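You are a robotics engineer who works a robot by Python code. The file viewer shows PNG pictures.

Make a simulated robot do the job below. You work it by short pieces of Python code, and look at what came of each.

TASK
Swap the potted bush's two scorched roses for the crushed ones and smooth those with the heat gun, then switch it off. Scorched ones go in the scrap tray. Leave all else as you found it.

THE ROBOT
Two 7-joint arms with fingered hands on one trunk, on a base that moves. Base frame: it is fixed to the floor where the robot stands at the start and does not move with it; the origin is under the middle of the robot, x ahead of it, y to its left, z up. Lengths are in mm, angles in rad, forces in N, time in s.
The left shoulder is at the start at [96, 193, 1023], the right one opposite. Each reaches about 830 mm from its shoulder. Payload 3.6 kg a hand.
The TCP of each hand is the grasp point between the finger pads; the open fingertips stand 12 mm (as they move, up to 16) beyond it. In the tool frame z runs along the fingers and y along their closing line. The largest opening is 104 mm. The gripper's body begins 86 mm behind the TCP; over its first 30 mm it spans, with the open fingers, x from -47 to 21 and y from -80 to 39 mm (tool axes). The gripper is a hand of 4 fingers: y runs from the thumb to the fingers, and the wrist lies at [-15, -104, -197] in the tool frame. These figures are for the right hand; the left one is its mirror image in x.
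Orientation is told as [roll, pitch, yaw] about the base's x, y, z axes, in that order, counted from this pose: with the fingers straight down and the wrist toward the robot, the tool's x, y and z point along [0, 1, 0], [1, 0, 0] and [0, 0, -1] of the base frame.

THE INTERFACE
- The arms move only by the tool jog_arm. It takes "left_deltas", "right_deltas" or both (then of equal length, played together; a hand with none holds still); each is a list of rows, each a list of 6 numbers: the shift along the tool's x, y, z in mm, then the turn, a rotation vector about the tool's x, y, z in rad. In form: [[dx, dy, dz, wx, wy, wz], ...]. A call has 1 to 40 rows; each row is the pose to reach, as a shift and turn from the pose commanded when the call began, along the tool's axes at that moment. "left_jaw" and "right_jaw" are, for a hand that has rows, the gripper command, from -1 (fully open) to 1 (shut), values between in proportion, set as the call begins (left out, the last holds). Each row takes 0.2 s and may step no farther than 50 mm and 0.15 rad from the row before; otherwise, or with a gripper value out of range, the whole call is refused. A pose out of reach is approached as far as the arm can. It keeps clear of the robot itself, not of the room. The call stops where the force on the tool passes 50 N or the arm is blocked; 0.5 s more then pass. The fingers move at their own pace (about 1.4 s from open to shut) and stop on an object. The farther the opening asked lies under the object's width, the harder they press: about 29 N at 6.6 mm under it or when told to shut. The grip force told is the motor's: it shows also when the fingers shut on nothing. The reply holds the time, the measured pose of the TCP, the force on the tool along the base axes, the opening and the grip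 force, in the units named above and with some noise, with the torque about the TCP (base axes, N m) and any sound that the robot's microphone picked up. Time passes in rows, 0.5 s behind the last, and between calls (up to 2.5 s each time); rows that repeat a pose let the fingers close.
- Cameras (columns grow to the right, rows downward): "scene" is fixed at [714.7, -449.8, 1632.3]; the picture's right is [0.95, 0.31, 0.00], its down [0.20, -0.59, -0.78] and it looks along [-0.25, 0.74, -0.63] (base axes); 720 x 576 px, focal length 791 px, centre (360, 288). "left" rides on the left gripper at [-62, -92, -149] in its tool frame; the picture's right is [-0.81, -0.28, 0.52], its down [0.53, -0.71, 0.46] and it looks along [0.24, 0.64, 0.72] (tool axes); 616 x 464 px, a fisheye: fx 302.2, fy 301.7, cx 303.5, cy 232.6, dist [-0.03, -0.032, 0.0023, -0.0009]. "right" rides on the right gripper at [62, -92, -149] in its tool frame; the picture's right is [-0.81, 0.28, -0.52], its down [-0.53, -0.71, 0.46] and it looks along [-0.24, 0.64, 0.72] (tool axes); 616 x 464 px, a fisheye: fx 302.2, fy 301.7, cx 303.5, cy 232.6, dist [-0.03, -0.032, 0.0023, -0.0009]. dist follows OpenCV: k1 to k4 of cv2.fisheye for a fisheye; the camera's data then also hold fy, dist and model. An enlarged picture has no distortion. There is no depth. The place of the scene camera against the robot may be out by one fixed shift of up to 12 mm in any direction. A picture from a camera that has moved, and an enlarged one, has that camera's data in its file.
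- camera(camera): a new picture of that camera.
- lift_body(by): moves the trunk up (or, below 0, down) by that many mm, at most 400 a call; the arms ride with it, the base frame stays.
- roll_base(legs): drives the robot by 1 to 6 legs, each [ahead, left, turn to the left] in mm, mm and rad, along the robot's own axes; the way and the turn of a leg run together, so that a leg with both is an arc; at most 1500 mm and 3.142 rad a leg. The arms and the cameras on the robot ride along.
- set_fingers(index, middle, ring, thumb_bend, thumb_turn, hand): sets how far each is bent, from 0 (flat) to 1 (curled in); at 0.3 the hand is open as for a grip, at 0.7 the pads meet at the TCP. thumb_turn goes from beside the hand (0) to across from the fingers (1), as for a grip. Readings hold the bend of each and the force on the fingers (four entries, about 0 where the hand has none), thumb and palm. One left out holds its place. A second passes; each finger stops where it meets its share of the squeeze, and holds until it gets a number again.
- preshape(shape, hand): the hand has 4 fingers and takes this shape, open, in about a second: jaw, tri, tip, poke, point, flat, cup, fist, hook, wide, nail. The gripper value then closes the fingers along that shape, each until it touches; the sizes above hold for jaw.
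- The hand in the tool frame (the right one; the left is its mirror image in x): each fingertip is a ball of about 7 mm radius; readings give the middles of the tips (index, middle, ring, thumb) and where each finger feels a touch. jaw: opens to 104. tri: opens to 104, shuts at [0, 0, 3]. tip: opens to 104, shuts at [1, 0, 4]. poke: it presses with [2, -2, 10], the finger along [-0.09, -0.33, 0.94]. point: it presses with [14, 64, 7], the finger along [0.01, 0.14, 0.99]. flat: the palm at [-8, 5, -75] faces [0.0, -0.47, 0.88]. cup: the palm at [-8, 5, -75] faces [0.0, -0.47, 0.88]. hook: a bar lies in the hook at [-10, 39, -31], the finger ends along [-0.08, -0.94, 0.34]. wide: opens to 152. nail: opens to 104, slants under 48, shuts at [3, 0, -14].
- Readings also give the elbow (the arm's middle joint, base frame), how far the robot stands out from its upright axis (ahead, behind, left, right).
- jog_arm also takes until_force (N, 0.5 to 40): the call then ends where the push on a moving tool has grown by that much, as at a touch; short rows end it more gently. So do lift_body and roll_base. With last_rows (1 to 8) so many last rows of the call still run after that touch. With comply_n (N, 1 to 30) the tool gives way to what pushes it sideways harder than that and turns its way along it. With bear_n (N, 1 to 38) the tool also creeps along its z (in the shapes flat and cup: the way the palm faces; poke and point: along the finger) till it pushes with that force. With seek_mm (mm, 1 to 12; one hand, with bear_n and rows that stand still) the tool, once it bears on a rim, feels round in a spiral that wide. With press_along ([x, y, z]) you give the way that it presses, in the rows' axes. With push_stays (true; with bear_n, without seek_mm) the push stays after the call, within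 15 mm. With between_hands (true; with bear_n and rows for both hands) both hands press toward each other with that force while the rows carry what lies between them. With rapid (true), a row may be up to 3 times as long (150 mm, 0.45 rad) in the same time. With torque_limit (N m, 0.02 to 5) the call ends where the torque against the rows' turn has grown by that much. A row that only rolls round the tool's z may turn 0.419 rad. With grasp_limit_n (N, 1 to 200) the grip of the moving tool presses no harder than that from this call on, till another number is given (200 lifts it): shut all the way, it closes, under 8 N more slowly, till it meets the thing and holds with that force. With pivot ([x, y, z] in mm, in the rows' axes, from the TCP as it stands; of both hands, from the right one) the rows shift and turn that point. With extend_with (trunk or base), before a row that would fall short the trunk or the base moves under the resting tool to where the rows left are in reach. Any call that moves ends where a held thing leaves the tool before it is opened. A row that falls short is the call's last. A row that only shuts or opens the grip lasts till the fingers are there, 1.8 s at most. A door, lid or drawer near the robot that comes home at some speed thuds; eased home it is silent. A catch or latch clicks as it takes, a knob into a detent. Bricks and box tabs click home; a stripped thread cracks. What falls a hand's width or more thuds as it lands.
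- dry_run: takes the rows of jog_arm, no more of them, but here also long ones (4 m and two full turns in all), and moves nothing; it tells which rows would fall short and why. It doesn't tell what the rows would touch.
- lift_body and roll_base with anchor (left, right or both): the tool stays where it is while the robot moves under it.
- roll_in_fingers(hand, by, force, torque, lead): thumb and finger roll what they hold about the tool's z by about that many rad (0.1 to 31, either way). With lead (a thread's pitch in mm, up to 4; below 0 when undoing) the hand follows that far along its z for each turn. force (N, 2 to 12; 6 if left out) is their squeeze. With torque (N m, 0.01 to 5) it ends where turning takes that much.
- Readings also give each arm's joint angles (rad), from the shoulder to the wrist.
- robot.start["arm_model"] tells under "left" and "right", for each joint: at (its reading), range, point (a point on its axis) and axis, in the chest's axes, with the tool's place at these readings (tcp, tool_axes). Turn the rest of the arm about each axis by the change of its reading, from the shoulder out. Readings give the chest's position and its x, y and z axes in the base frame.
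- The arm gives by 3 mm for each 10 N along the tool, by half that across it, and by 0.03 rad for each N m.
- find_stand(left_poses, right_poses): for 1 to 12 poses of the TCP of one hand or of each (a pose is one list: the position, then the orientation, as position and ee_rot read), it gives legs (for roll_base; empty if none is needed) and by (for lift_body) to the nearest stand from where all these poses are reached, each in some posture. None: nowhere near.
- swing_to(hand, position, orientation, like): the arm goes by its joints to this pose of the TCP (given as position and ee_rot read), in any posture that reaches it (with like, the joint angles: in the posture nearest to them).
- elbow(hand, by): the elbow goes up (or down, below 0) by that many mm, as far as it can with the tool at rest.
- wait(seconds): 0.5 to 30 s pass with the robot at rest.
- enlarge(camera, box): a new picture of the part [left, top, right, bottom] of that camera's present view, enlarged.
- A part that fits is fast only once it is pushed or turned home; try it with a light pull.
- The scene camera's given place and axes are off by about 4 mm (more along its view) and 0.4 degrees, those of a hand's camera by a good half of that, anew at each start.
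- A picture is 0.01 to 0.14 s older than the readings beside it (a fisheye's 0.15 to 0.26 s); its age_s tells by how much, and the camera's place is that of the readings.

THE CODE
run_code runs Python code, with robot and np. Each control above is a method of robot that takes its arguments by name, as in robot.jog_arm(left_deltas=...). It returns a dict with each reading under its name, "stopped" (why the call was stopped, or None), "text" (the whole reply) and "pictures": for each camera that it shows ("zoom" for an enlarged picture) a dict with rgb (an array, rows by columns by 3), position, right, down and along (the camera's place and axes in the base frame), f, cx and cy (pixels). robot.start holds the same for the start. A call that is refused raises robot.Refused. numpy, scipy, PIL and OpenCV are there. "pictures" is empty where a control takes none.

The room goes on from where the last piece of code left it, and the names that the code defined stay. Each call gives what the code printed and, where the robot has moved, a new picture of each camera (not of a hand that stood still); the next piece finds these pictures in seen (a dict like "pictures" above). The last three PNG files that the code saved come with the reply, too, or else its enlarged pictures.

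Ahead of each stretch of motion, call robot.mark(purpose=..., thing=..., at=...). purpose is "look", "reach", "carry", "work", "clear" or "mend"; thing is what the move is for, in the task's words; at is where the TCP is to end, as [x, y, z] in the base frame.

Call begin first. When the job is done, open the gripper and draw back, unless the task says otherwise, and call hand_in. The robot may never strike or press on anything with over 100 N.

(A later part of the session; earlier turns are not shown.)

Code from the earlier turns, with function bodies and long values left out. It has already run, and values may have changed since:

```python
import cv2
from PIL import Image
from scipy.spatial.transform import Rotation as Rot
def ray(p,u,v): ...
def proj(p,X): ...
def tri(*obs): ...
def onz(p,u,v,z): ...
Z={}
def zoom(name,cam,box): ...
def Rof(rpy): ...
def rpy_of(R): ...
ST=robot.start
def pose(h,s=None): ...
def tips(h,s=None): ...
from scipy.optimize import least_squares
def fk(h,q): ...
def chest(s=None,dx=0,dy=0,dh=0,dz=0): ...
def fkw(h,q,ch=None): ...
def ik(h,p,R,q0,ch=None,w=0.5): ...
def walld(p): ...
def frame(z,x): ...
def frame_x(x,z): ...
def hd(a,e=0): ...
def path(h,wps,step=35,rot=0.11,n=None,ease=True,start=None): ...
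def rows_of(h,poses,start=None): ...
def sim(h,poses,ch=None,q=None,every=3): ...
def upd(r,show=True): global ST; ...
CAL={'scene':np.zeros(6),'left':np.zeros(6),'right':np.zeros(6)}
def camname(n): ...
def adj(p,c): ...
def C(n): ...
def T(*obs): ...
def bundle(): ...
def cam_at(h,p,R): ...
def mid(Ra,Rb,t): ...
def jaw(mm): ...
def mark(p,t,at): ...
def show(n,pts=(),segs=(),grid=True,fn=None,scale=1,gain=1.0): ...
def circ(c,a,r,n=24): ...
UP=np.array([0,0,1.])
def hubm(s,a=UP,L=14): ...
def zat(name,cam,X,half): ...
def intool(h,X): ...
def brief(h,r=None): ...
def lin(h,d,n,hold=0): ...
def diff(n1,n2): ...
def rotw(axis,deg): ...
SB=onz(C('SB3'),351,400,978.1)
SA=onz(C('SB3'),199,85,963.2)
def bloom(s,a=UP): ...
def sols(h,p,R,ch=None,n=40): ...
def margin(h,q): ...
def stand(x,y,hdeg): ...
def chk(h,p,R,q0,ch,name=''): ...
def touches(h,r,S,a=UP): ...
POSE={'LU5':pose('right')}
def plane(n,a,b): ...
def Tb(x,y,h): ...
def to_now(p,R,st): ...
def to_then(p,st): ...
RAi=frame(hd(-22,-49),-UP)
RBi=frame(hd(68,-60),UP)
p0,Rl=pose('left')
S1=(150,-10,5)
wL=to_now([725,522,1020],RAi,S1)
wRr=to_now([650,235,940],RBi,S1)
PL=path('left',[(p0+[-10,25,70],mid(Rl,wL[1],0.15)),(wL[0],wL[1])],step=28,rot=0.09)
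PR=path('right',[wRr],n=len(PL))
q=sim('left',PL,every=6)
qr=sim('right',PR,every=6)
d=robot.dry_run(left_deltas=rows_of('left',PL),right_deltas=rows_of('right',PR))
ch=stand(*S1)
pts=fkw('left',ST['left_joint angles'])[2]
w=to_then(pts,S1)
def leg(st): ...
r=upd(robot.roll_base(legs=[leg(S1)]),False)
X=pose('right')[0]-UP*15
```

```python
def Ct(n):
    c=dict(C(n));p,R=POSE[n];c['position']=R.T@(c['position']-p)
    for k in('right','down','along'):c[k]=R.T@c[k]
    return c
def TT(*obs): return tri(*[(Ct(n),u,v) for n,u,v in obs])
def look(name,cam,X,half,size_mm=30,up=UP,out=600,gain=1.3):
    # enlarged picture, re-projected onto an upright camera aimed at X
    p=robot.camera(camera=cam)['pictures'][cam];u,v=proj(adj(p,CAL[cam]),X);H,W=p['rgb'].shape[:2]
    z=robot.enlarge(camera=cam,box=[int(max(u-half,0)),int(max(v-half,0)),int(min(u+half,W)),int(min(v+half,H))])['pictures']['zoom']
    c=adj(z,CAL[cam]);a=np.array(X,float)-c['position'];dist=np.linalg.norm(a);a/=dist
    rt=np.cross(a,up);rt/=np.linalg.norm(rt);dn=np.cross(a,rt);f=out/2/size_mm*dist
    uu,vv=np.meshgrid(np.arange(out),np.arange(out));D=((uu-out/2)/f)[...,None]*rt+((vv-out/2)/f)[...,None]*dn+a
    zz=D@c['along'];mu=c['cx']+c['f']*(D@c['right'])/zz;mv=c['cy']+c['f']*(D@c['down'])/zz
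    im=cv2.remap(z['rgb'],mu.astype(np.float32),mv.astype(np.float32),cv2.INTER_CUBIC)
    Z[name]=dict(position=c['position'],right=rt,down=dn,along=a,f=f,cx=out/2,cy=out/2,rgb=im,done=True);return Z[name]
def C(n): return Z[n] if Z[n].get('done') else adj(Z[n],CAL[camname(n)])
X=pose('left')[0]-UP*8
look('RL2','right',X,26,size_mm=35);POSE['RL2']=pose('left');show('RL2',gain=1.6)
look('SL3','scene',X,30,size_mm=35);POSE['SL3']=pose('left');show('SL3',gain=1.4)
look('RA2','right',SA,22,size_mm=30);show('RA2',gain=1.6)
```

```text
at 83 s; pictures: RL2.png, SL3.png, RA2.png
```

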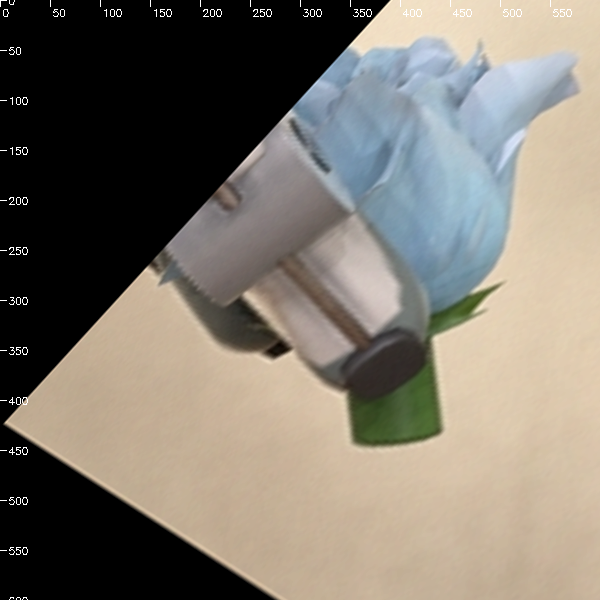

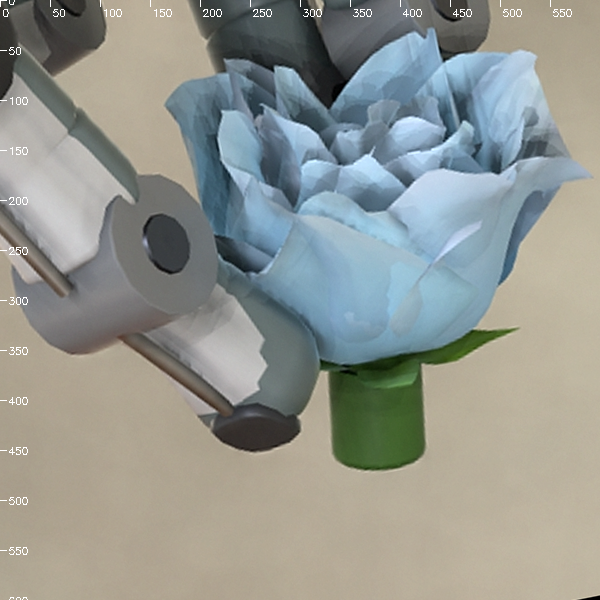

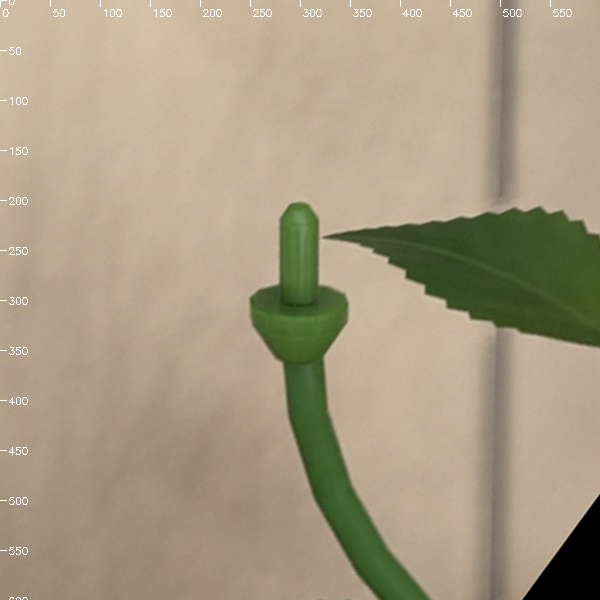

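```python
def hubpts(n,box,excl=None):
    im=cv2.GaussianBlur(Z[n]['rgb'].astype(np.float32),(0,0),1.2)
    g=(im[...,1]-0.5*im[...,0]-0.5*im[...,2])/(im.sum(2)/3+20)
    x0,y0,x1,y1=box;lum=im.sum(2)
    m=(g>0.17).astype(np.uint8)
    cs,_=cv2.findContours(m,cv2.RETR_LIST,cv2.CHAIN_APPROX_NONE);P=np.vstack([c[:,0] for c in cs]).astype(float)
    P=P[(P[:,0]>x0)&(P[:,0]<x1)&(P[:,1]>y0)&(P[:,1]<y1)]
    if excl: P=P[[not excl(*p) for p in P]]
    return P[::2]
def sil(c,m,a,r,L=14):
    uv=np.array([proj(c,X) for X in np.vstack([circ(m,a,r,48),circ(m+a*L,a,r,48)])],np.float32);return cv2.convexHull(uv)
def fithub(views,m0,a0,tool=True,free=False):
    cams={n:(Ct(n) if tool else C(n)) for n in views}
    a0=np.array(a0,float);a0/=np.linalg.norm(a0);e1=np.cross(a0,[.3,.5,.8]);e1/=np.linalg.norm(e1);e2=np.cross(a0,e1)
    names=list(views)
    def un(x): a=a0+x[3]*e1/50+x[4]*e2/50;return x[:3],a/np.linalg.norm(a),x[5]
    def f(x):
        m,a,r=un(x);res=[]
        for i,n in enumerate(names):
            c=cams[n];o=x[6+2*i:8+2*i];mm=m+o[0]*c['right']+o[1]*c['down'];h=sil(c,mm,a,r);s=np.linalg.norm(m-c['position'])/c['f']
            res+=[cv2.pointPolygonTest(h,(float(p[0]),float(p[1])),True)*s*5 for p in views[n]];res+=list(o*0.5)
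        return np.array(res+[(r-5.5)*3])
    s=least_squares(f,np.r_[m0,0,0,5.5,np.zeros(2*len(names))],loss='soft_l1',diff_step=None,x_scale=1,jac=lambda x:np.array([(f(x+0.02*e)-f(x-0.02*e))/0.04 for e in np.eye(len(x))]).T)
    m,a,r=un(s.x);print('rms',np.sqrt(np.mean(s.fun**2))/5,'r',r,'offs',s.x[6:])
    for i,n in enumerate(names):
        c=cams[n];o=s.x[6+2*i:8+2*i];im=np.clip(Z[n]['rgb']*1.5,0,255).astype(np.uint8).copy();cv2.polylines(im,[np.round(sil(c,m+o[0]*c['right']+o[1]*c['down'],a,r)*16).astype(np.int32)],True,(255,255,0),1,cv2.LINE_AA,4)
        for p in views[n]: im[int(p[1]),int(p[0])]=(255,0,0)
        Image.fromarray(im).save('fit_'+n+'.png')
    return m,a
m0,e=TT(('SL3',378.5,451),('RL2',397,434));print(m0,e)
V={'SL3':hubpts('SL3',(320,385,440,480),lambda x,y:340<x<415 and y<440),'RL2':hubpts('RL2',(340,350,455,455),lambda x,y:x<425 and y<405),'SL1':hubpts('SL1',(345,405,445,470),lambda x,y:365<x<425 and y<445)}
Rl=pose('left')[1]
mL,aL=fithub(V,m0,Rl.T@[-0.035,0.13,1]);print(mL,aL,'world axis',Rl@aL,'mouth',pose('left')[0]+Rl@mL)
look('SA8','scene',SA,22,size_mm=30)
print('pegA',T(('SB3',199,85),('RA2',299,299)),T(('SB3',212,37),('RA2',299,204)))
```

```text
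[ 7.327 -3.431 25.519] [0.2, 0.2]
rms 0.11514829097864157 r 5.274681921290023 offs [-7.378  0.221  1.61  -4.307 -9.953  2.671]
[12.025 12.937 33.964] [-0.565  0.125 -0.816] world axis [-0.048  0.157  0.986] mouth [744.099 530.041 988.679]
pegA (array([795.083, 524.811, 963.221]), [0.1, 0.1]) (array([795.166, 525.024, 973.343]), [0.1, 0.1])
at 83 s; pictures: fit_SL3.png, fit_RL2.png, fit_SL1.png
```

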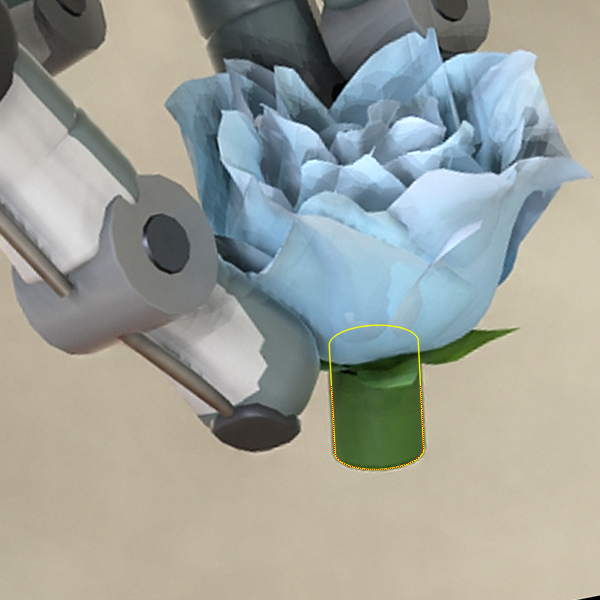

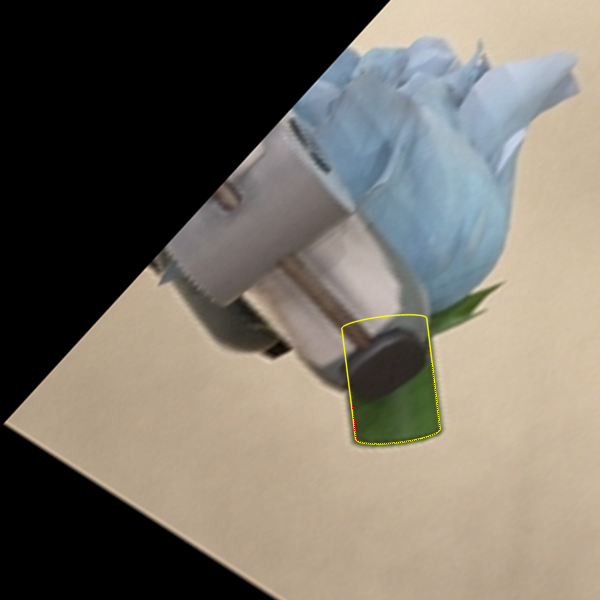

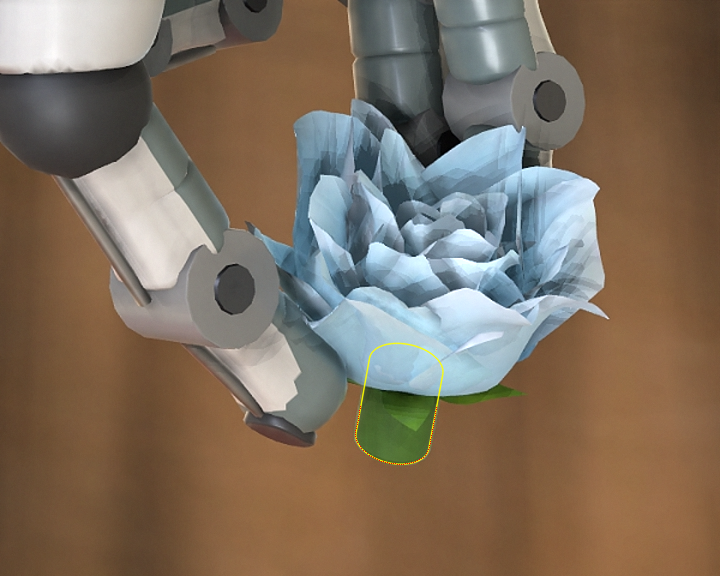

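```python
mL=m0.copy();Rl=pose('left')[1]
aw=np.array([-0.042,0.145,1]);aw/=np.linalg.norm(aw);aL=Rl.T@aw
def align(a,b=UP):
    v=np.cross(a,b);s=np.linalg.norm(v);return Rot.from_rotvec(v/max(s,1e-9)*np.arctan2(s,a@b)).as_matrix()
RAi2=align(aw)@Rl
SA=np.array([795.1,524.8,963.2])
tA=SA+UP*17-RAi2@mL
vR=np.array([640,295,880.]);RV=frame(hd(85,-58),UP)
p0=pose('left')[0]
PL=path('left',[(tA+[-8,0,6],RAi2),(tA,RAi2)],n=9)
PR=path('right',[(vR,RV)],n=9)
sim('left',PL,every=4);sim('right',PR,every=4)
d=robot.dry_run(left_deltas=rows_of('left',PL),right_deltas=rows_of('right',PR));print(d['text'])
assert 'every row is in reach' in d['text']
mark('carry','crushed rose',tA-UP*17)
r=upd(robot.jog_arm(left_deltas=rows_of('left',PL),right_deltas=rows_of('right',PR)),False);brief('left',r);brief('right',r);print(tA,ST['left_elbow'],walld(ST['left_elbow']))
def two(tag,cam,S,h,sz=22):
    n1,n2='S'+tag,cam[0].upper()+tag
    look(n1,'scene',S+UP*14,22,size_mm=sz);look(n2,cam,S+UP*14,30,size_mm=sz);POSE[n1]=POSE[n2]=pose(h)
    show(n1,gain=1.4);show(n2,gain=1.6)
two('iA1','right',SA,'left')
```

```text
0 e0.0 [ 1.9   1.27 -0.72  1.6   0.96 -1.36  1.51] elb [ 318.  494. 1012.] wr [ 565.  478. 1162.] wall [118. 168.]
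4 e0.0 [ 1.95  1.16 -0.76  1.5   0.84 -1.36  1.44] elb [ 351.  482. 1009.] wr [ 599.  470. 1157.] wall [134. 180.]
8 e0.0 [ 1.97  1.09 -0.8   1.42  0.76 -1.33  1.41] elb [ 371.  473. 1005.] wr [ 624.  465. 1145.] wall [146. 189.]
0 e0.0 [ 2.43 -0.07 -1.53  1.67 -2.17  1.6  -0.78] elb [ 559. -113. 1091.] wr [ 512.  172. 1098.] wall [752. 463.]
4 e0.0 [ 2.36 -0.09 -1.58  1.64 -2.24  1.45 -0.86] elb [ 561. -107. 1071.] wr [ 518.  180. 1067.] wall [746. 457.]
8 e0.0 [ 2.31 -0.12 -1.62  1.6  -2.29  1.31 -0.93] elb [ 561. -100. 1053.] wr [ 526.  187. 1039.] wall [739. 450.]
every row is in reach
left fingertips at the last pose, as now bent (base frame): [[804.0, 544.0, 1009.0], [789.0, 541.0, 998.0], [733.0, 541.0, 1039.0], [780.0, 506.0, 1000.0]]
right fingertips at the last pose, as now bent (base frame): [[662.0, 303.0, 881.0], [661.0, 288.0, 872.0], [629.0, 241.0, 920.0], [615.0, 299.0, 877.0]]
left t 85.7 pos [787.8, 530.0, 1004.7] F [-0.7, -0.5, 0.9] meanF None M [0.01, 0.0, 0.03] open 23.5 3.0 ff [0.5, 2.2, 0.0, 0.0, 2.8, 0.0] 
  tips [[-7.6, 20.2, 4.3], [7.9, 10.4, 3.9], [25.2, -5.8, -60.1], [-0.8, -24.6, 2.9]] touch [[-6.8, 14.7, 2.5], [4.9, 5.3, 5.9], None, [-0.4, -19.2, 3.1]] stopped None
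right t 85.7 pos [639.6, 295.6, 879.0] F [0.1, 0.7, 0.1] meanF None M [0.02, -0.01, 0.01] open 31.7 4.3 ff [1.1, 1.9, 0.0, 0.0, 3.7, 0.1] 
  tips [[9.8, 21.0, 4.0], [-9.6, 21.6, 3.8], [-25.0, -5.9, -63.2], [0.5, -24.2, 3.6]] touch [[8.8, 15.6, 7.8], [-8.1, 17.1, 3.8], None, [1.3, -21.1, -1.6]] stopped None
[ 787.17   528.621 1005.482] [371.4, 473.6, 1004.4] [145.809]
at 86 s; pictures: scene, right, left, SiA1.png, RiA1.png
```

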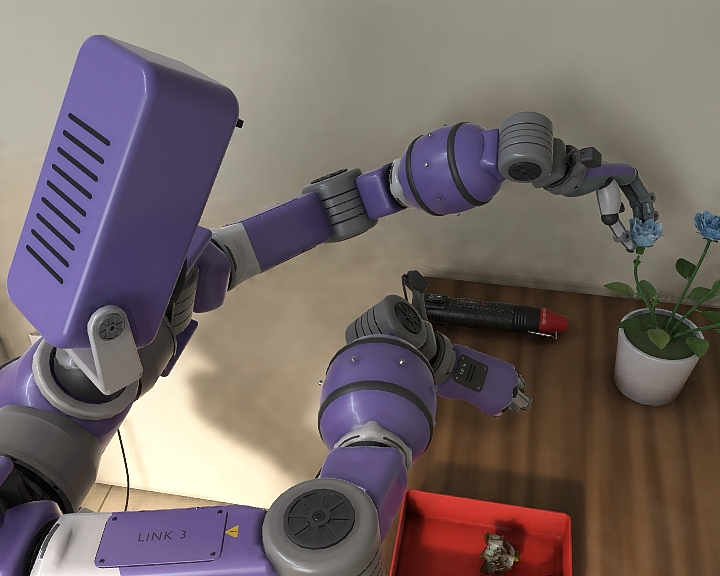

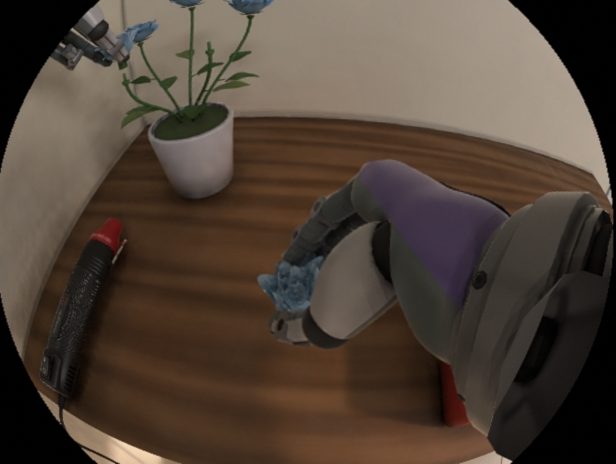

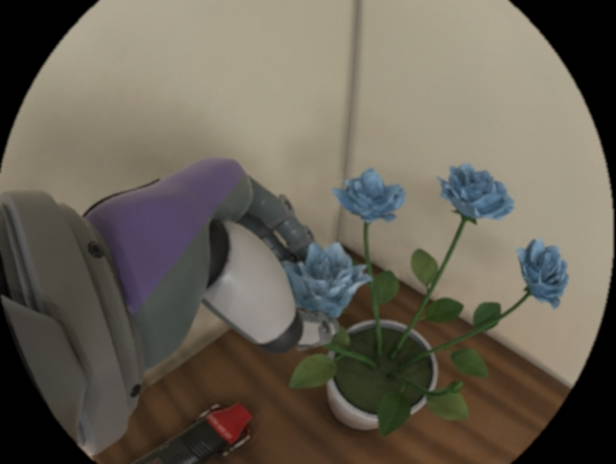

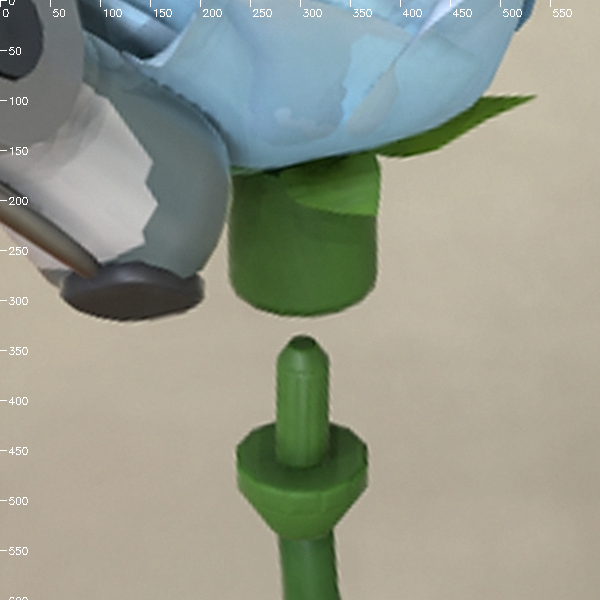

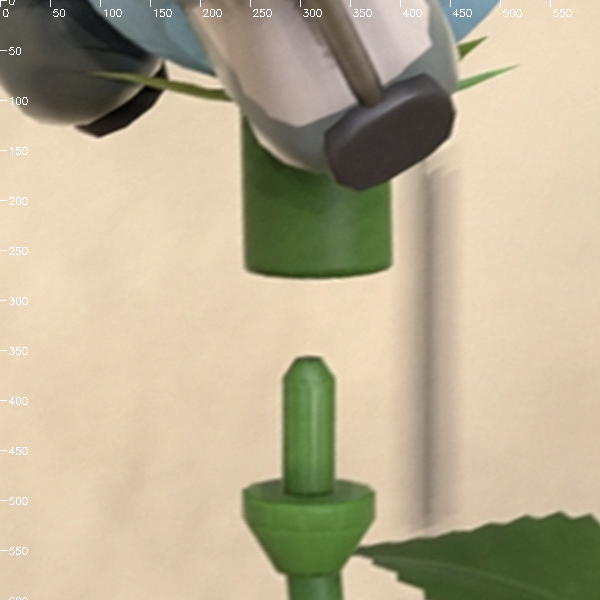

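```python
mo,e1=T(('SiA1',303,275),('RiA1',318.5,267));tp,e2=T(('SiA1',303,343),('RiA1',309,358));print(mo,tp,mo-tp,e1,e2)
def rel_rows(h,ds):
    R=pose(h)[1];return [[float(x) for x in R.T@np.array(d,float)]+[0,0,0] for d in ds]
cx,cy=(tp-mo)[:2];gap=(mo-tp)[2]
ds=[[cx,cy,-2],[cx,cy,-4]]+[[cx,cy,-4-(gap+6-4)*k/6] for k in range(1,7)]
mark('work','crushed rose',pose('left')[0]+[cx,cy,-gap-10])
r=upd(robot.jog_arm(left_deltas=rel_rows('left',ds+[ds[-1]]),until_force=2.5),False);brief('left',r)
two('iA2','right',SA,'left')
```

```text
[795.306 523.36  980.032] [795.438 524.527 973.151] [-0.132 -1.168  6.881] [0.3, 0.3] [0.4, 0.4]
left t 87.6 pos [788.9, 530.8, 993.3] F [-0.1, 0.2, -0.8] meanF None M [0.02, -0.01, -0.02] open 23.5 3.1 ff [0.4, 2.2, 0.0, 0.0, 2.7, 0.0] 
  tips [[-7.6, 20.2, 4.3], [7.9, 10.4, 3.9], [25.2, -5.8, -60.1], [-0.8, -24.6, 2.9]] touch [[-7.0, 15.5, 2.4], [4.9, 5.1, 4.7], None, [-0.6, -18.7, 2.8]] stopped None
at 88 s; pictures: scene, left, SiA2.png, RiA2.png
```

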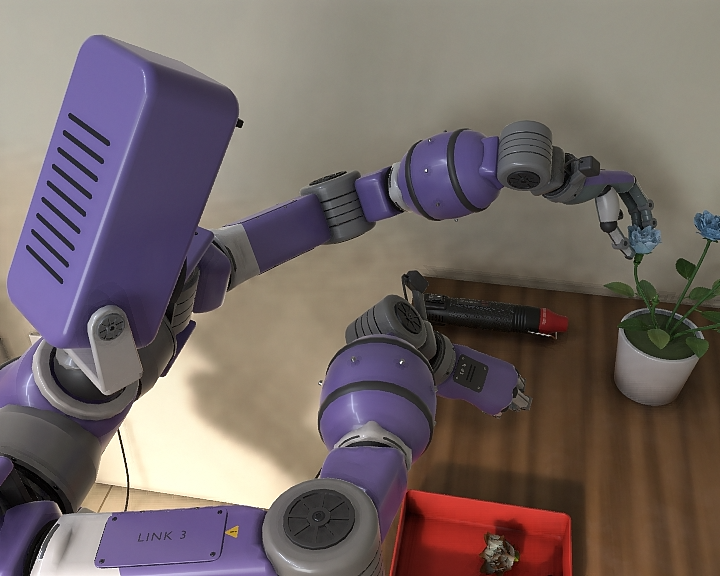

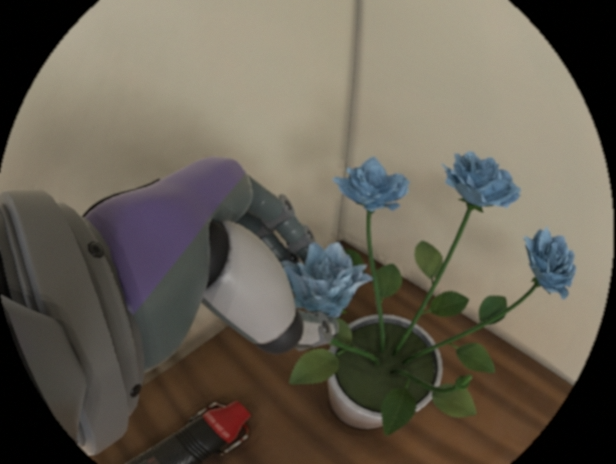

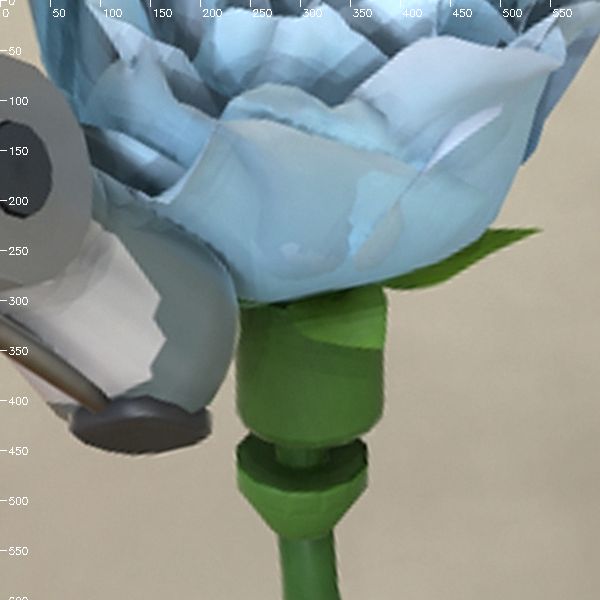

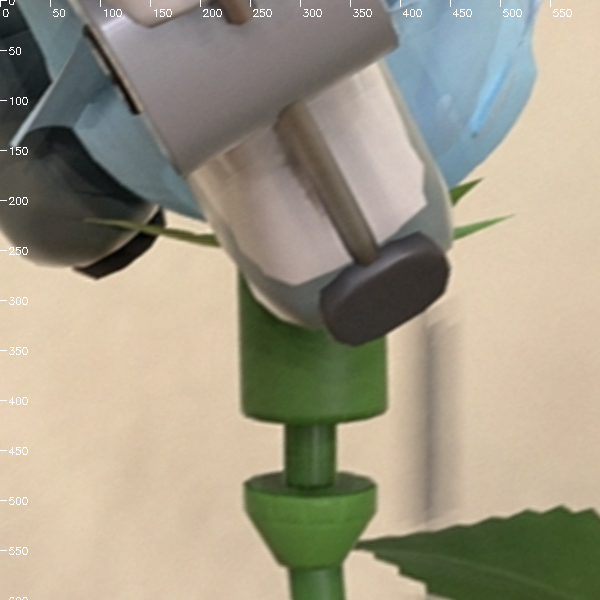

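```python
ds=[[-0.5,-0.2,-7*k/6] for k in range(1,7)]
r=upd(robot.jog_arm(left_deltas=rel_rows('left',ds+[ds[-1]]*2),until_force=3),False);brief('left',r)
two('iA3','right',SA,'left')
```

```text
left t 89.7 pos [787.1, 530.8, 987.0] F [0.5, 0.4, 3.7] meanF [0.16, -0.24, 2.48] M [-0.04, -0.01, 0.0] open 22.0 3.9 ff [1.1, 2.4, 0.0, 0.0, 3.6, 0.0] 
  tips [[-8.7, 18.7, 2.2], [9.0, 9.8, 3.8], [25.6, -4.9, -63.3], [-1.6, -24.4, 2.4]] touch [[-8.5, 15.6, 2.1], [5.7, 3.7, 3.9], None, [-1.5, -18.0, 3.8]] stopped None
  >> heard: snap
at 90 s; pictures: scene, left, SiA3.png, RiA3.png
```

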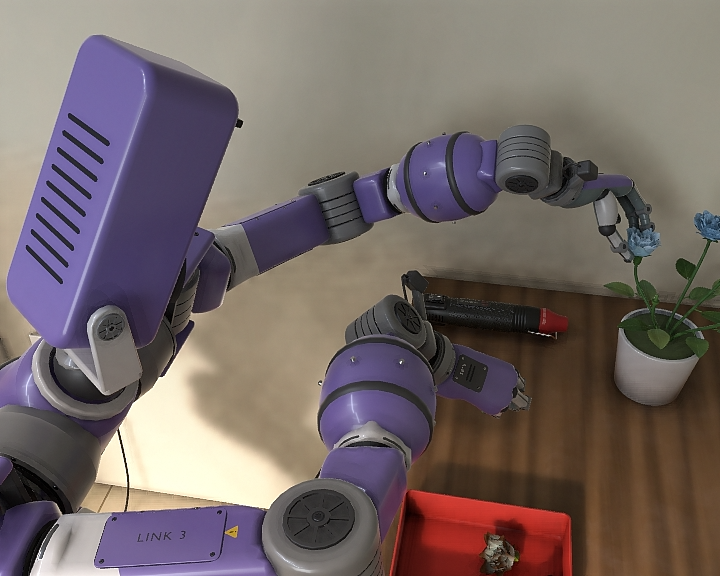

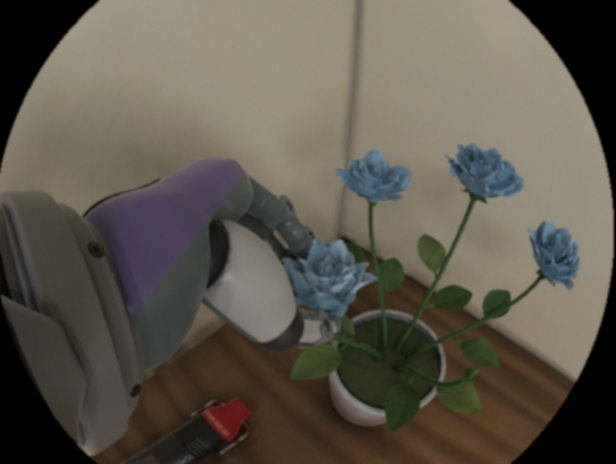

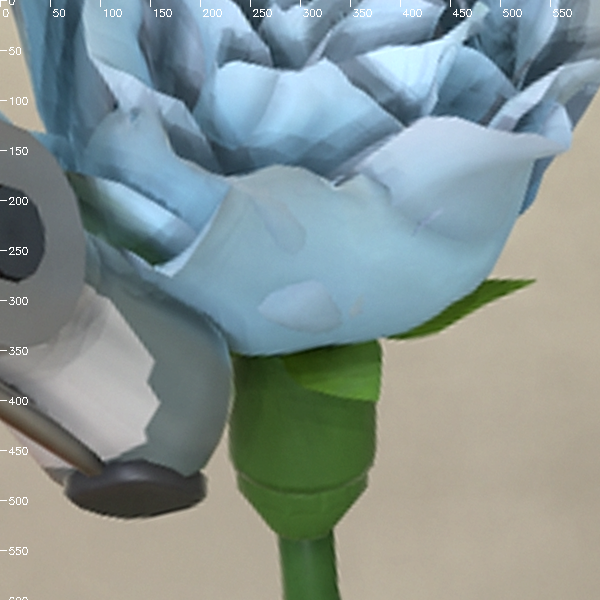

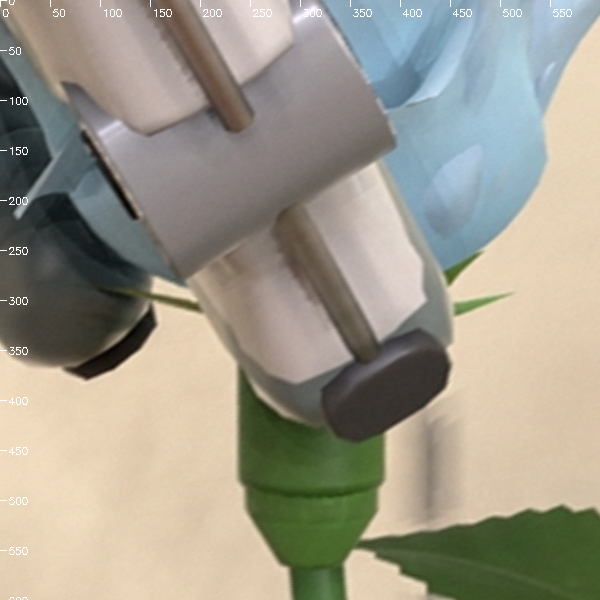

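```python
mark('work','crushed rose',pose('left')[0]+UP*2.5)
r=upd(robot.jog_arm(left_deltas=lin('left',[0,0,2.8],4,2),until_force=5),False);brief('left',r)
two('iA4','right',SA,'left')
print('knee',[onz(Z['Lfloor'],392,137,z) for z in (350,420,500)])
```

```text
left t 91.6 pos [787.6, 530.4, 988.3] F [-1.0, -0.2, -1.6] meanF [-1.25, 0.36, -2.09] M [-0.04, 0.0, 0.03] open 21.0 4.7 ff [1.1, 3.7, 0.1, 0.0, 3.7, 0.0] 
  tips [[-8.4, 18.3, 3.6], [9.3, 7.3, 4.9], [24.7, -5.3, -61.7], [0.9, -24.4, 2.0]] touch [[-8.0, 14.3, 2.7], [6.6, 5.1, 5.2], None, [-0.1, -18.2, 3.2]] stopped None
knee [array([165.525, 114.799, 350.   ]), array([171.958, 139.006, 420.   ]), array([179.311, 166.671, 500.   ])]
at 92 s; pictures: scene, SiA4.png, RiA4.png
```

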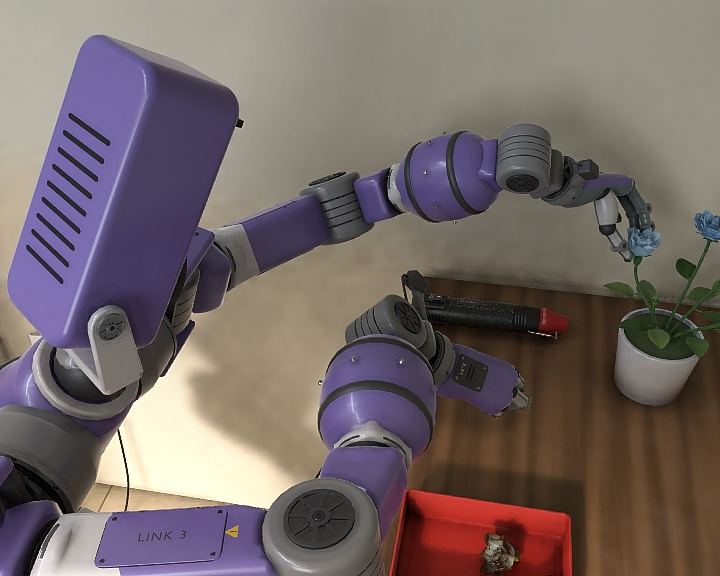

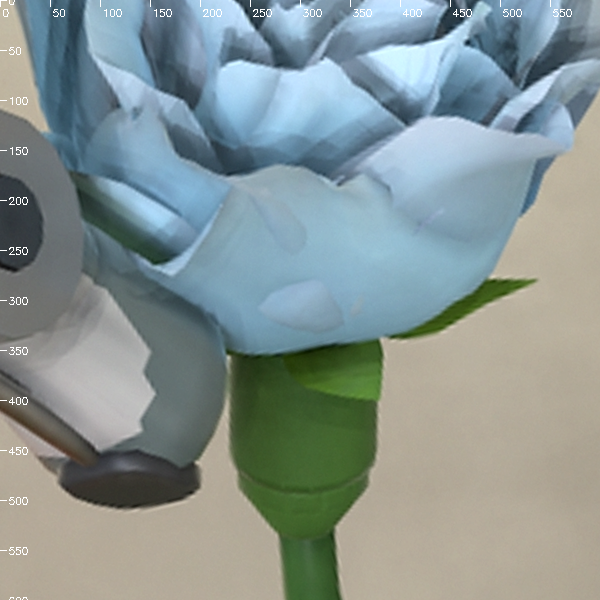

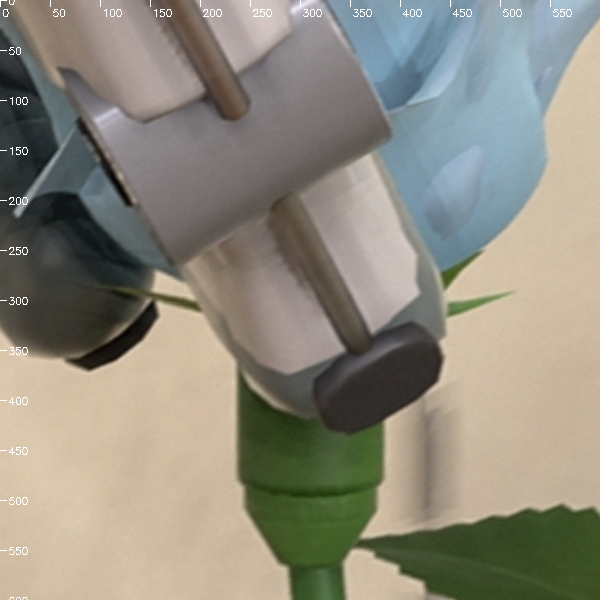

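```python
S2=(205,45,28)
vL=np.array([690,490,935.]);RVL=frame(hd(-20,-14),-UP)
p0,Rl=pose('left')
PL=path('left',[(p0-Rl[:,2]*45+[-15,0,0],Rl),(vL+[-5,10,55],mid(Rl,RVL,0.7)),(vL,RVL)],step=25,rot=0.09)
RBi=frame(hd(80,-60),UP);wB=np.array([690,270,975.])
PR=path('right',[(wB,RBi)],n=len(PL));print(len(PL))
q=sim('left',PL,every=4);qr=sim('right',PR,every=4)
print(robot.dry_run(left_deltas=rows_of('left',PL),right_deltas=rows_of('right',PR))['text'])
ch=stand(*S2)
q=chk('left',vL,RVL,q,ch,'view');qr=chk('right',wB,RBi,qr,ch,'wait')
for hdg in (70,80,90): chk('right',SB+UP*40,frame(hd(hdg,-60),UP),qr,ch,'insB')
gax=hd(8,1)
for roll in (0,10):
    Rg=rotw(gax,roll)@frame_x(-gax,-UP);qg=chk('left',[600,535,800],Rg,[1.6,0,-0.3,1.6,-1,-1.7,0.6],ch,'gun')
    chk('right',[600,535,800],Rg,qr,ch,'gun')
for tgt,hdg,el in ((SA,10,-20),(SB,-15,-20),(SB,15,-20)):
    a=hd(hdg,el);Rg=rotw(a,50)@frame_x(-a,-UP);chk('left',tgt+UP*28-a*270,Rg,qg,ch,'heat')
```

```text
12
0 e0.0 [ 1.92  1.13 -0.76  1.47  0.77 -1.33  1.42] elb [ 358.  479. 1002.] wr [ 612.  469. 1141.] wall [138. 183.]
4 e0.0 [ 1.79  1.4  -0.71  1.74  0.93 -1.19  1.63] elb [ 279.  504. 1016.] wr [ 539.  476. 1140.] wall [103. 166.]
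8 e0.0 [ 1.69  1.74 -1.03  2.05  0.6  -0.65  2.44] elb [ 187.  503. 1052.] wr [ 474.  462. 1050.] wall [ 91. 171.]
11 e0.0 [ 2.22  1.71 -1.77  2.05  0.01 -0.57  3.  ] elb [ 190.  505. 1019.] wr [471. 459. 968.] wall [ 90. 174.]
0 e0.0 [ 2.32 -0.12 -1.61  1.59 -2.27  1.32 -0.94] elb [ 561.  -99. 1057.] wr [ 528.  188. 1045.] wall [739. 450.]
4 e0.0 [ 2.37 -0.1  -1.56  1.55 -2.2   1.34 -1.  ] elb [ 561. -104. 1074.] wr [ 542.  185. 1078.] wall [743. 455.]
8 e0.0 [ 2.43 -0.09 -1.5   1.48 -2.13  1.37 -1.08] elb [ 558. -108. 1094.] wr [ 559.  180. 1118.] wall [747. 462.]
11 e0.0 [ 2.46 -0.09 -1.48  1.43 -2.09  1.39 -1.13] elb [ 556. -109. 1103.] wr [ 568.  178. 1138.] wall [747. 465.]
every row is in reach
left fingertips at the last pose, as now bent (base frame): [[701.0, 505.0, 942.0], [695.0, 497.0, 926.0], [625.0, 508.0, 926.0], [684.0, 467.0, 935.0]]
right fingertips at the last pose, as now bent (base frame): [[712.0, 276.0, 976.0], [710.0, 260.0, 967.0], [676.0, 217.0, 1018.0], [666.0, 275.0, 973.0]]
   view left e0.0 m0.00 [ 2.15  1.16 -1.7   2.14  0.01 -0.8   3.  ] el [ 207.  570. 1012.] wr [471. 459. 968.] wall [ 28. 174.]
   wait right e0.0 m0.31 [ 2.5   0.56 -1.47  2.13 -2.04  1.7  -0.79] el [ 684.  -85. 1107.] wr [ 568.  178. 1138.] wall [741. 465.]
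   insB right e0.0 m0.42 [ 2.51  0.01 -1.53  0.99 -2.1   1.49 -1.17] el [ 634.   76. 1119.] wr [ 685.  354. 1181.] wall [575. 307.]
   insB right e0.0 m0.47 [ 2.49  0.1  -1.5   1.07 -2.07  1.38 -1.31] el [ 648.   54. 1114.] wr [ 699.  331. 1181.] wall [598. 331.]
   insB right e0.0 m0.50 [ 2.47  0.16 -1.46  1.1  -2.02  1.29 -1.48] el [ 658.   38. 1108.] wr [ 716.  311. 1181.] wall [616. 353.]
   gun left e0.0 m0.02 [ 1.31 -0.17  0.06  1.75 -0.87 -1.98  0.73] el [417. 312. 802.] wr [596. 429. 997.] wall [312. 220.]
   gun right e23.8 m0.00 [ 2.27 -0.18 -1.78  1.07 -1.57  0.73 -3.  ] el [ 611.  129. 1036.] wr [600. 415. 993.] wall [519. 235.]
   gun left e0.0 m0.09 [ 1.24 -0.14 -0.07  1.77 -0.95 -1.92  0.8 ] el [400. 308. 787.] wr [601. 397. 976.] wall [314. 253.]
   gun right e13.5 m0.00 [ 2.26 -0.09 -1.83  1.17 -1.57  0.52 -3.  ] el [ 628.  109. 1033.] wr [615. 392. 974.] wall [541. 259.]
   heat left e0.0 m0.09 [ 1.62 -0.15 -0.45  1.9  -1.56 -1.92 -0.07] el [468. 330. 875.] wr [ 585.  266. 1133.] wall [301. 380.]
   heat left e0.0 m0.06 [ 1.66  0.   -0.47  2.13 -1.04 -1.95 -0.12] el [456. 375. 883.] wr [ 521.  277. 1147.] wall [255. 360.]
   heat left e16.3 m0.00 [ 1.66 -0.4  -0.6   1.66 -1.84 -2.01 -0.03] el [489. 252. 898.] wr [ 625.  152. 1133.] wall [381. 498.]
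at 92 s; pictures: scene
```

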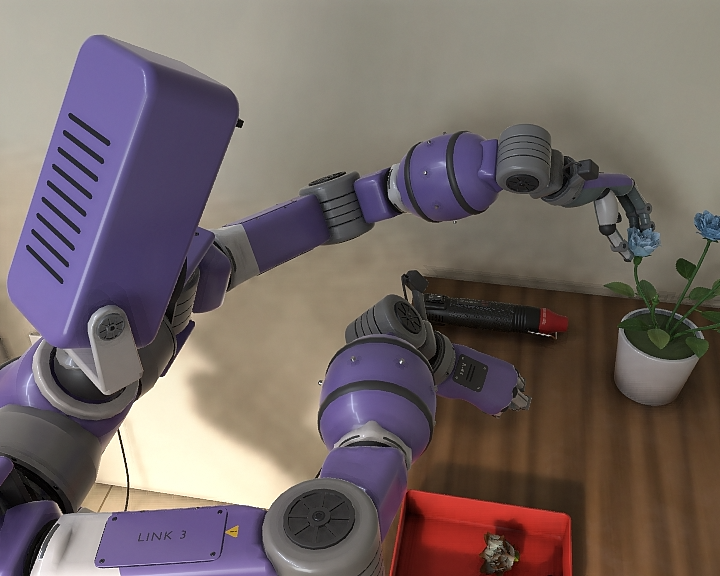

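```python
for st in [(130,-70,8),(110,-40,5),(150,-110,10)]:
    ch=stand(*st);print(st)
    Rg=frame_x(-gax,-UP);qg=chk('left',[600,535,800],Rg,[1.4,0,0.0,1.6,-0.9,-1.8,0.7],ch,'gun')
    for tgt,hdg,el,roll,dd in ((SA,10,-20,60,270),(SA,10,-45,60,270),(SB,-15,-20,50,270),(SB,-15,-45,60,270),(SB,-15,-70,70,270)):
        a=hd(hdg,el);Rg=rotw(a,roll)@frame_x(-a,-UP);chk('left',tgt+UP*28-a*dd,Rg,qg,ch,'heat %d %d'%(hdg,el))
print('viewer, low elbow')
for st in [(150,-2,5),S2]:
    ch=stand(*st);chk('left',vL,RVL,[1.2,0.3,0.1,2.0,0,-1,1.8],ch,'view');chk('left',p0-Rl[:,2]*45+[-15,0,0],Rl,[1.4,0.4,0.0,1.6,0.3,-1.6,1.4],ch,'withdrawn')
```

```text
(130, -70, 8)
   gun left e0.0 m0.23 [ 1.46  0.29  0.46  1.4  -0.7  -1.78  0.72] el [417. 263. 842.] wr [596. 429. 997.] wall [361. 220.]
   heat 10 -20 left e0.0 m0.29 [ 1.49  0.47 -0.12  1.88 -1.21 -1.71  0.13] el [409. 296. 860.] wr [ 573.  259. 1096.] wall [327. 385.]
   heat 10 -45 left e0.0 m0.38 [ 1.91  0.39 -0.23  1.41 -1.15 -1.62 -0.25] el [470. 279. 965.] wr [ 641.  271. 1198.] wall [351. 383.]
   heat -15 -20 left e0.0 m0.27 [ 1.56  0.54 -0.03  2.   -0.7  -1.74  0.02] el [408. 319. 885.] wr [ 521.  277. 1147.] wall [304. 360.]
   heat -15 -45 left e0.0 m0.42 [ 1.86  0.49 -0.23  1.71 -0.68 -1.58 -0.38] el [450. 306. 956.] wr [ 574.  258. 1213.] wall [323. 387.]
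   heat -15 -70 left e0.0 m0.65 [ 2.11  0.35 -0.33  1.29 -0.6  -1.35 -0.73] el [ 483.  266. 1023.] wr [ 642.  242. 1263.] wall [367. 412.]
(110, -40, 5)
   gun left e0.0 m0.19 [ 1.44  0.28  0.47  1.44 -0.73 -1.81  0.74] el [412. 273. 837.] wr [596. 429. 997.] wall [350. 220.]
   heat 10 -20 left e0.0 m0.27 [ 1.49  0.44 -0.13  1.88 -1.28 -1.74  0.12] el [412. 305. 860.] wr [ 573.  259. 1096.] wall [318. 385.]
   heat 10 -45 left e0.0 m0.36 [ 1.91  0.38 -0.23  1.4  -1.21 -1.64 -0.26] el [469. 287. 966.] wr [ 641.  271. 1198.] wall [344. 383.]
   heat -15 -20 left e0.0 m0.24 [ 1.56  0.52 -0.05  2.   -0.77 -1.77  0.01] el [411. 329. 885.] wr [ 521.  277. 1147.] wall [295. 360.]
   heat -15 -45 left e0.0 m0.40 [ 1.87  0.47 -0.24  1.7  -0.74 -1.61 -0.38] el [453. 313. 956.] wr [ 574.  258. 1213.] wall [315. 387.]
   heat -15 -70 left e0.0 m0.64 [ 2.12  0.33 -0.32  1.27 -0.66 -1.37 -0.72] el [ 482.  272. 1024.] wr [ 642.  242. 1263.] wall [360. 412.]
(150, -110, 10)
   gun left e0.0 m0.29 [ 1.48  0.34  0.47  1.32 -0.65 -1.72  0.7 ] el [424. 247. 852.] wr [596. 429. 997.] wall [377. 220.]
   heat 10 -20 left e0.0 m0.34 [ 1.47  0.52 -0.08  1.87 -1.11 -1.67  0.16] el [404. 280. 862.] wr [ 573.  259. 1096.] wall [342. 385.]
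   heat 10 -45 left e0.0 m0.43 [ 1.9   0.44 -0.21  1.41 -1.08 -1.58 -0.24] el [469. 264. 966.] wr [ 641.  271. 1198.] wall [366. 383.]
   heat -15 -20 left e0.0 m0.33 [ 1.53  0.59  0.02  1.98 -0.6  -1.68  0.03] el [400. 302. 886.] wr [ 521.  277. 1147.] wall [320. 360.]
   heat -15 -45 left e0.0 m0.47 [ 1.85  0.55 -0.2   1.7  -0.59 -1.53 -0.37] el [445. 292. 956.] wr [ 574.  258. 1213.] wall [336. 387.]
   heat -15 -70 left e0.0 m0.69 [ 2.11  0.4  -0.32  1.3  -0.52 -1.32 -0.74] el [ 483.  253. 1022.] wr [ 642.  242. 1263.] wall [380. 412.]
viewer, low elbow
   view left e0.0 m0.46 [ 0.75  0.58  0.56  2.05  0.59 -1.    1.45] el [267. 382. 777.] wr [471. 459. 968.] wall [222. 174.]
   withdrawn left e0.0 m0.34 [ 1.65  0.77  0.03  1.55  0.37 -1.66  1.01] el [416. 429. 931.] wr [ 583.  472. 1163.] wall [197. 176.]
   view left e0.0 m0.37 [ 1.02  0.43 -0.08  2.14  0.36 -1.05  1.63] el [260. 432. 771.] wr [471. 459. 968.] wall [172. 174.]
   withdrawn left e0.0 m0.28 [ 1.79  0.31 -0.29  1.61  0.28 -1.73  1.12] el [415. 466. 928.] wr [ 583.  472. 1163.] wall [159. 176.]
at 92 s; pictures: none, as the robot has not moved
```

```python
p0,Rl=pose('left')
w1=p0-Rl[:,2]*45+[-25,0,-5]
mark('clear','crushed rose',w1)
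r=upd(robot.jog_arm(left_deltas=[[0]*6],left_jaw=jaw(68)),False);brief('left',r)
P=path('left',[(p0-Rl[:,2]*25+[-6,0,0],Rl),(w1,mid(Rl,RVL,0.2))],step=20,rot=0.09)
r=upd(robot.jog_arm(left_deltas=rows_of('left',P)),False);brief('left',r);print(ST['left_elbow'])
r=upd(robot.elbow(hand='left',by=-130),False);brief('left',r);print(ST['left_elbow'],ST['left_joint angles'])
PL=path('left',[(vL+[-3,8,50],mid(Rl,RVL,0.75)),(vL,RVL)],step=25,rot=0.09)
PR=path('right',[(wB,RBi)],n=len(PL));print(len(PL))
q=sim('left',PL,every=3)
print(robot.dry_run(left_deltas=rows_of('left',PL),right_deltas=rows_of('right',PR))['text'])
look('SA9','scene',SA+UP*28,34,size_mm=42);show('SA9',gain=1.3)
```

```text
left t 93.2 pos [787.7, 530.3, 989.5] F [0.0, 0.3, -0.3] meanF [-0.46, 0.07, -0.6] M [0.0, -0.01, -0.02] open 69.3 0.1 ff [0.0, 0.0, 0.0, 0.0, 0.0, 0.1] 
  tips [[-7.9, 41.3, 5.0], [9.1, 39.9, 3.9], [24.9, -7.1, -56.2], [-1.1, -43.2, 2.6]] touch None stopped None
left t 94.6 pos [735.9, 536.9, 1019.9] F [0.2, -0.4, 0.9] meanF None M [0.02, -0.03, 0.0] open 68.9 0.1 ff [0.0, 0.0, 0.1, 0.1, 0.0, 0.0] 
  tips [[-7.9, 41.3, 5.0], [9.1, 39.9, 3.9], [24.9, -7.1, -56.2], [-0.1, -42.1, 3.3]] touch None stopped None
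[300.4, 500.5, 1011.3]
left t 96.4 pos [736.9, 536.5, 1017.9] F [0.1, 0.0, 0.0] meanF None M [0.02, 0.01, 0.02] open 68.9 0.1 ff [0.1, 0.0, 0.0, 0.0, 0.0, 0.0] 
  tips [[-7.9, 41.3, 5.0], [9.1, 39.9, 3.9], [24.9, -7.1, -56.2], [-0.1, -42.1, 3.3]] touch None stopped None
[438.9, 389.9, 894.4] [1.573, 0.585, 0.319, 1.648, 0.241, -1.67, 0.88]
8
0 e0.0 [ 1.52  0.57  0.38  1.73  0.26 -1.68  0.9 ] elb [432. 387. 880.] wr [ 541.  478. 1132.] wall [240. 164.]
3 e0.0 [ 1.33  0.42  0.61  1.99  0.35 -1.64  0.95] elb [414. 351. 823.] wr [ 486.  466. 1079.] wall [273. 169.]
6 e0.0 [ 1.17  0.21  0.78  2.06  0.46 -1.41  0.92] elb [393. 291. 772.] wr [471. 459. 995.] wall [330. 174.]
7 e0.0 [ 1.13  0.15  0.81  2.05  0.5  -1.32  0.89] elb [385. 274. 762.] wr [471. 459. 968.] wall [345. 174.]
every row is in reach
left fingertips at the last pose, as now bent (base frame): [[709.0, 527.0, 943.0], [705.0, 528.0, 926.0], [631.0, 505.0, 925.0], [678.0, 450.0, 935.0]]
right fingertips at the last pose, as now bent (base frame): [[712.0, 276.0, 978.0], [710.0, 260.0, 967.0], [676.0, 218.0, 1018.0], [666.0, 276.0, 973.0]]
at 96 s; pictures: scene, left, SA9.png
```

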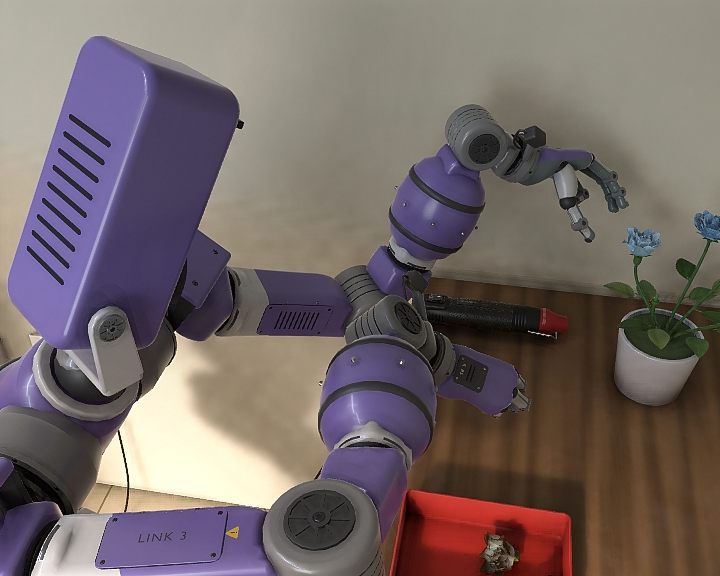

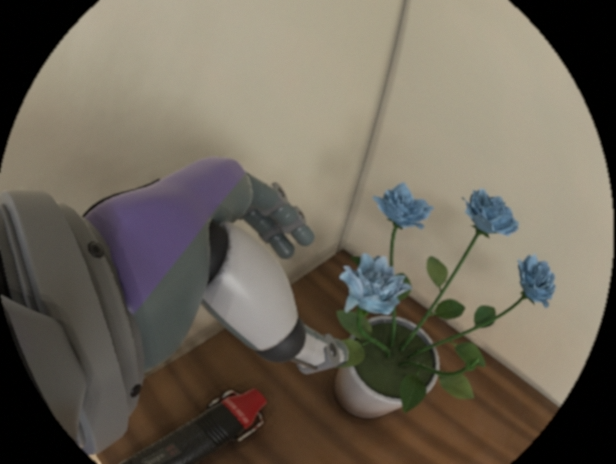

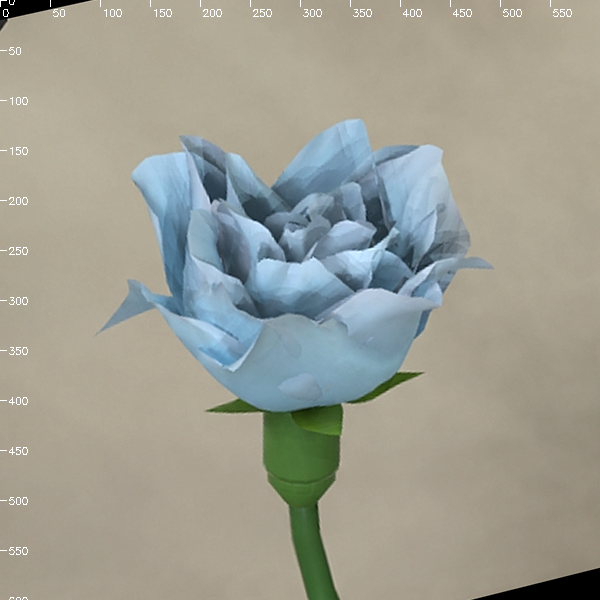

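```python
mark('carry','crushed rose',SB+UP*33)
r=upd(robot.jog_arm(left_deltas=rows_of('left',PL),right_deltas=rows_of('right',PR)),False);brief('left',r);brief('right',r);print(ST['left_elbow'],ST['left_joint angles'])
ch=stand(*S2);chk('left',vL,RVL,ST['left_joint angles'],ch,'view');chk('right',wB,RBi,ST['right_joint angles'],ch,'wait')
X=pose('right')[0]-UP*18
look('SR3','scene',X,34,size_mm=40);POSE['SR3']=pose('right');show('SR3',gain=1.4)
print(proj(adj(robot.camera(camera='left')['pictures']['left'],CAL['left']),X))
look('LB9','left',SB+UP*10,26,size_mm=30);show('LB9',gain=1.4)
```

```text
left t 98.5 pos [691.0, 491.5, 936.5] F [0.0, 0.2, -0.3] meanF None M [0.03, 0.01, 0.07] open 68.9 0.1 ff [0.0, 0.0, 0.1, 0.0, 0.0, 0.1] 
  tips [[-7.9, 41.3, 5.0], [9.1, 39.9, 3.9], [24.9, -7.1, -56.2], [-0.1, -42.1, 3.3]] touch None stopped None
right t 98.5 pos [688.7, 269.6, 975.3] F [0.1, -0.5, -0.7] meanF None M [-0.03, 0.02, 0.03] open 31.7 4.1 ff [0.9, 2.7, 0.1, 0.0, 4.1, 0.1] 
  tips [[9.0, 20.1, 3.4], [-11.0, 21.4, 4.1], [-24.7, -5.1, -63.9], [-0.7, -25.4, 3.2]] touch [[8.4, 14.2, 7.5], [-9.3, 15.9, 4.6], None, [2.1, -21.3, -1.7]] stopped None
[368.0, 285.5, 757.6] [1.072, 0.195, 0.77, 2.049, 0.517, -1.272, 0.958]
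   view left e0.0 m0.26 [ 1.08 -0.15  0.28  2.14  0.32 -1.27  1.  ] el [359. 298. 755.] wr [471. 459. 968.] wall [318. 174.]
   wait right e0.0 m0.37 [ 2.57  0.56 -1.55  2.13 -2.    1.63 -0.77] el [ 677.  -89. 1123.] wr [ 568.  178. 1138.] wall [744. 465.]
[484.032 503.687]
at 98 s; pictures: scene, right, left, SR3.png, LB9.png
```

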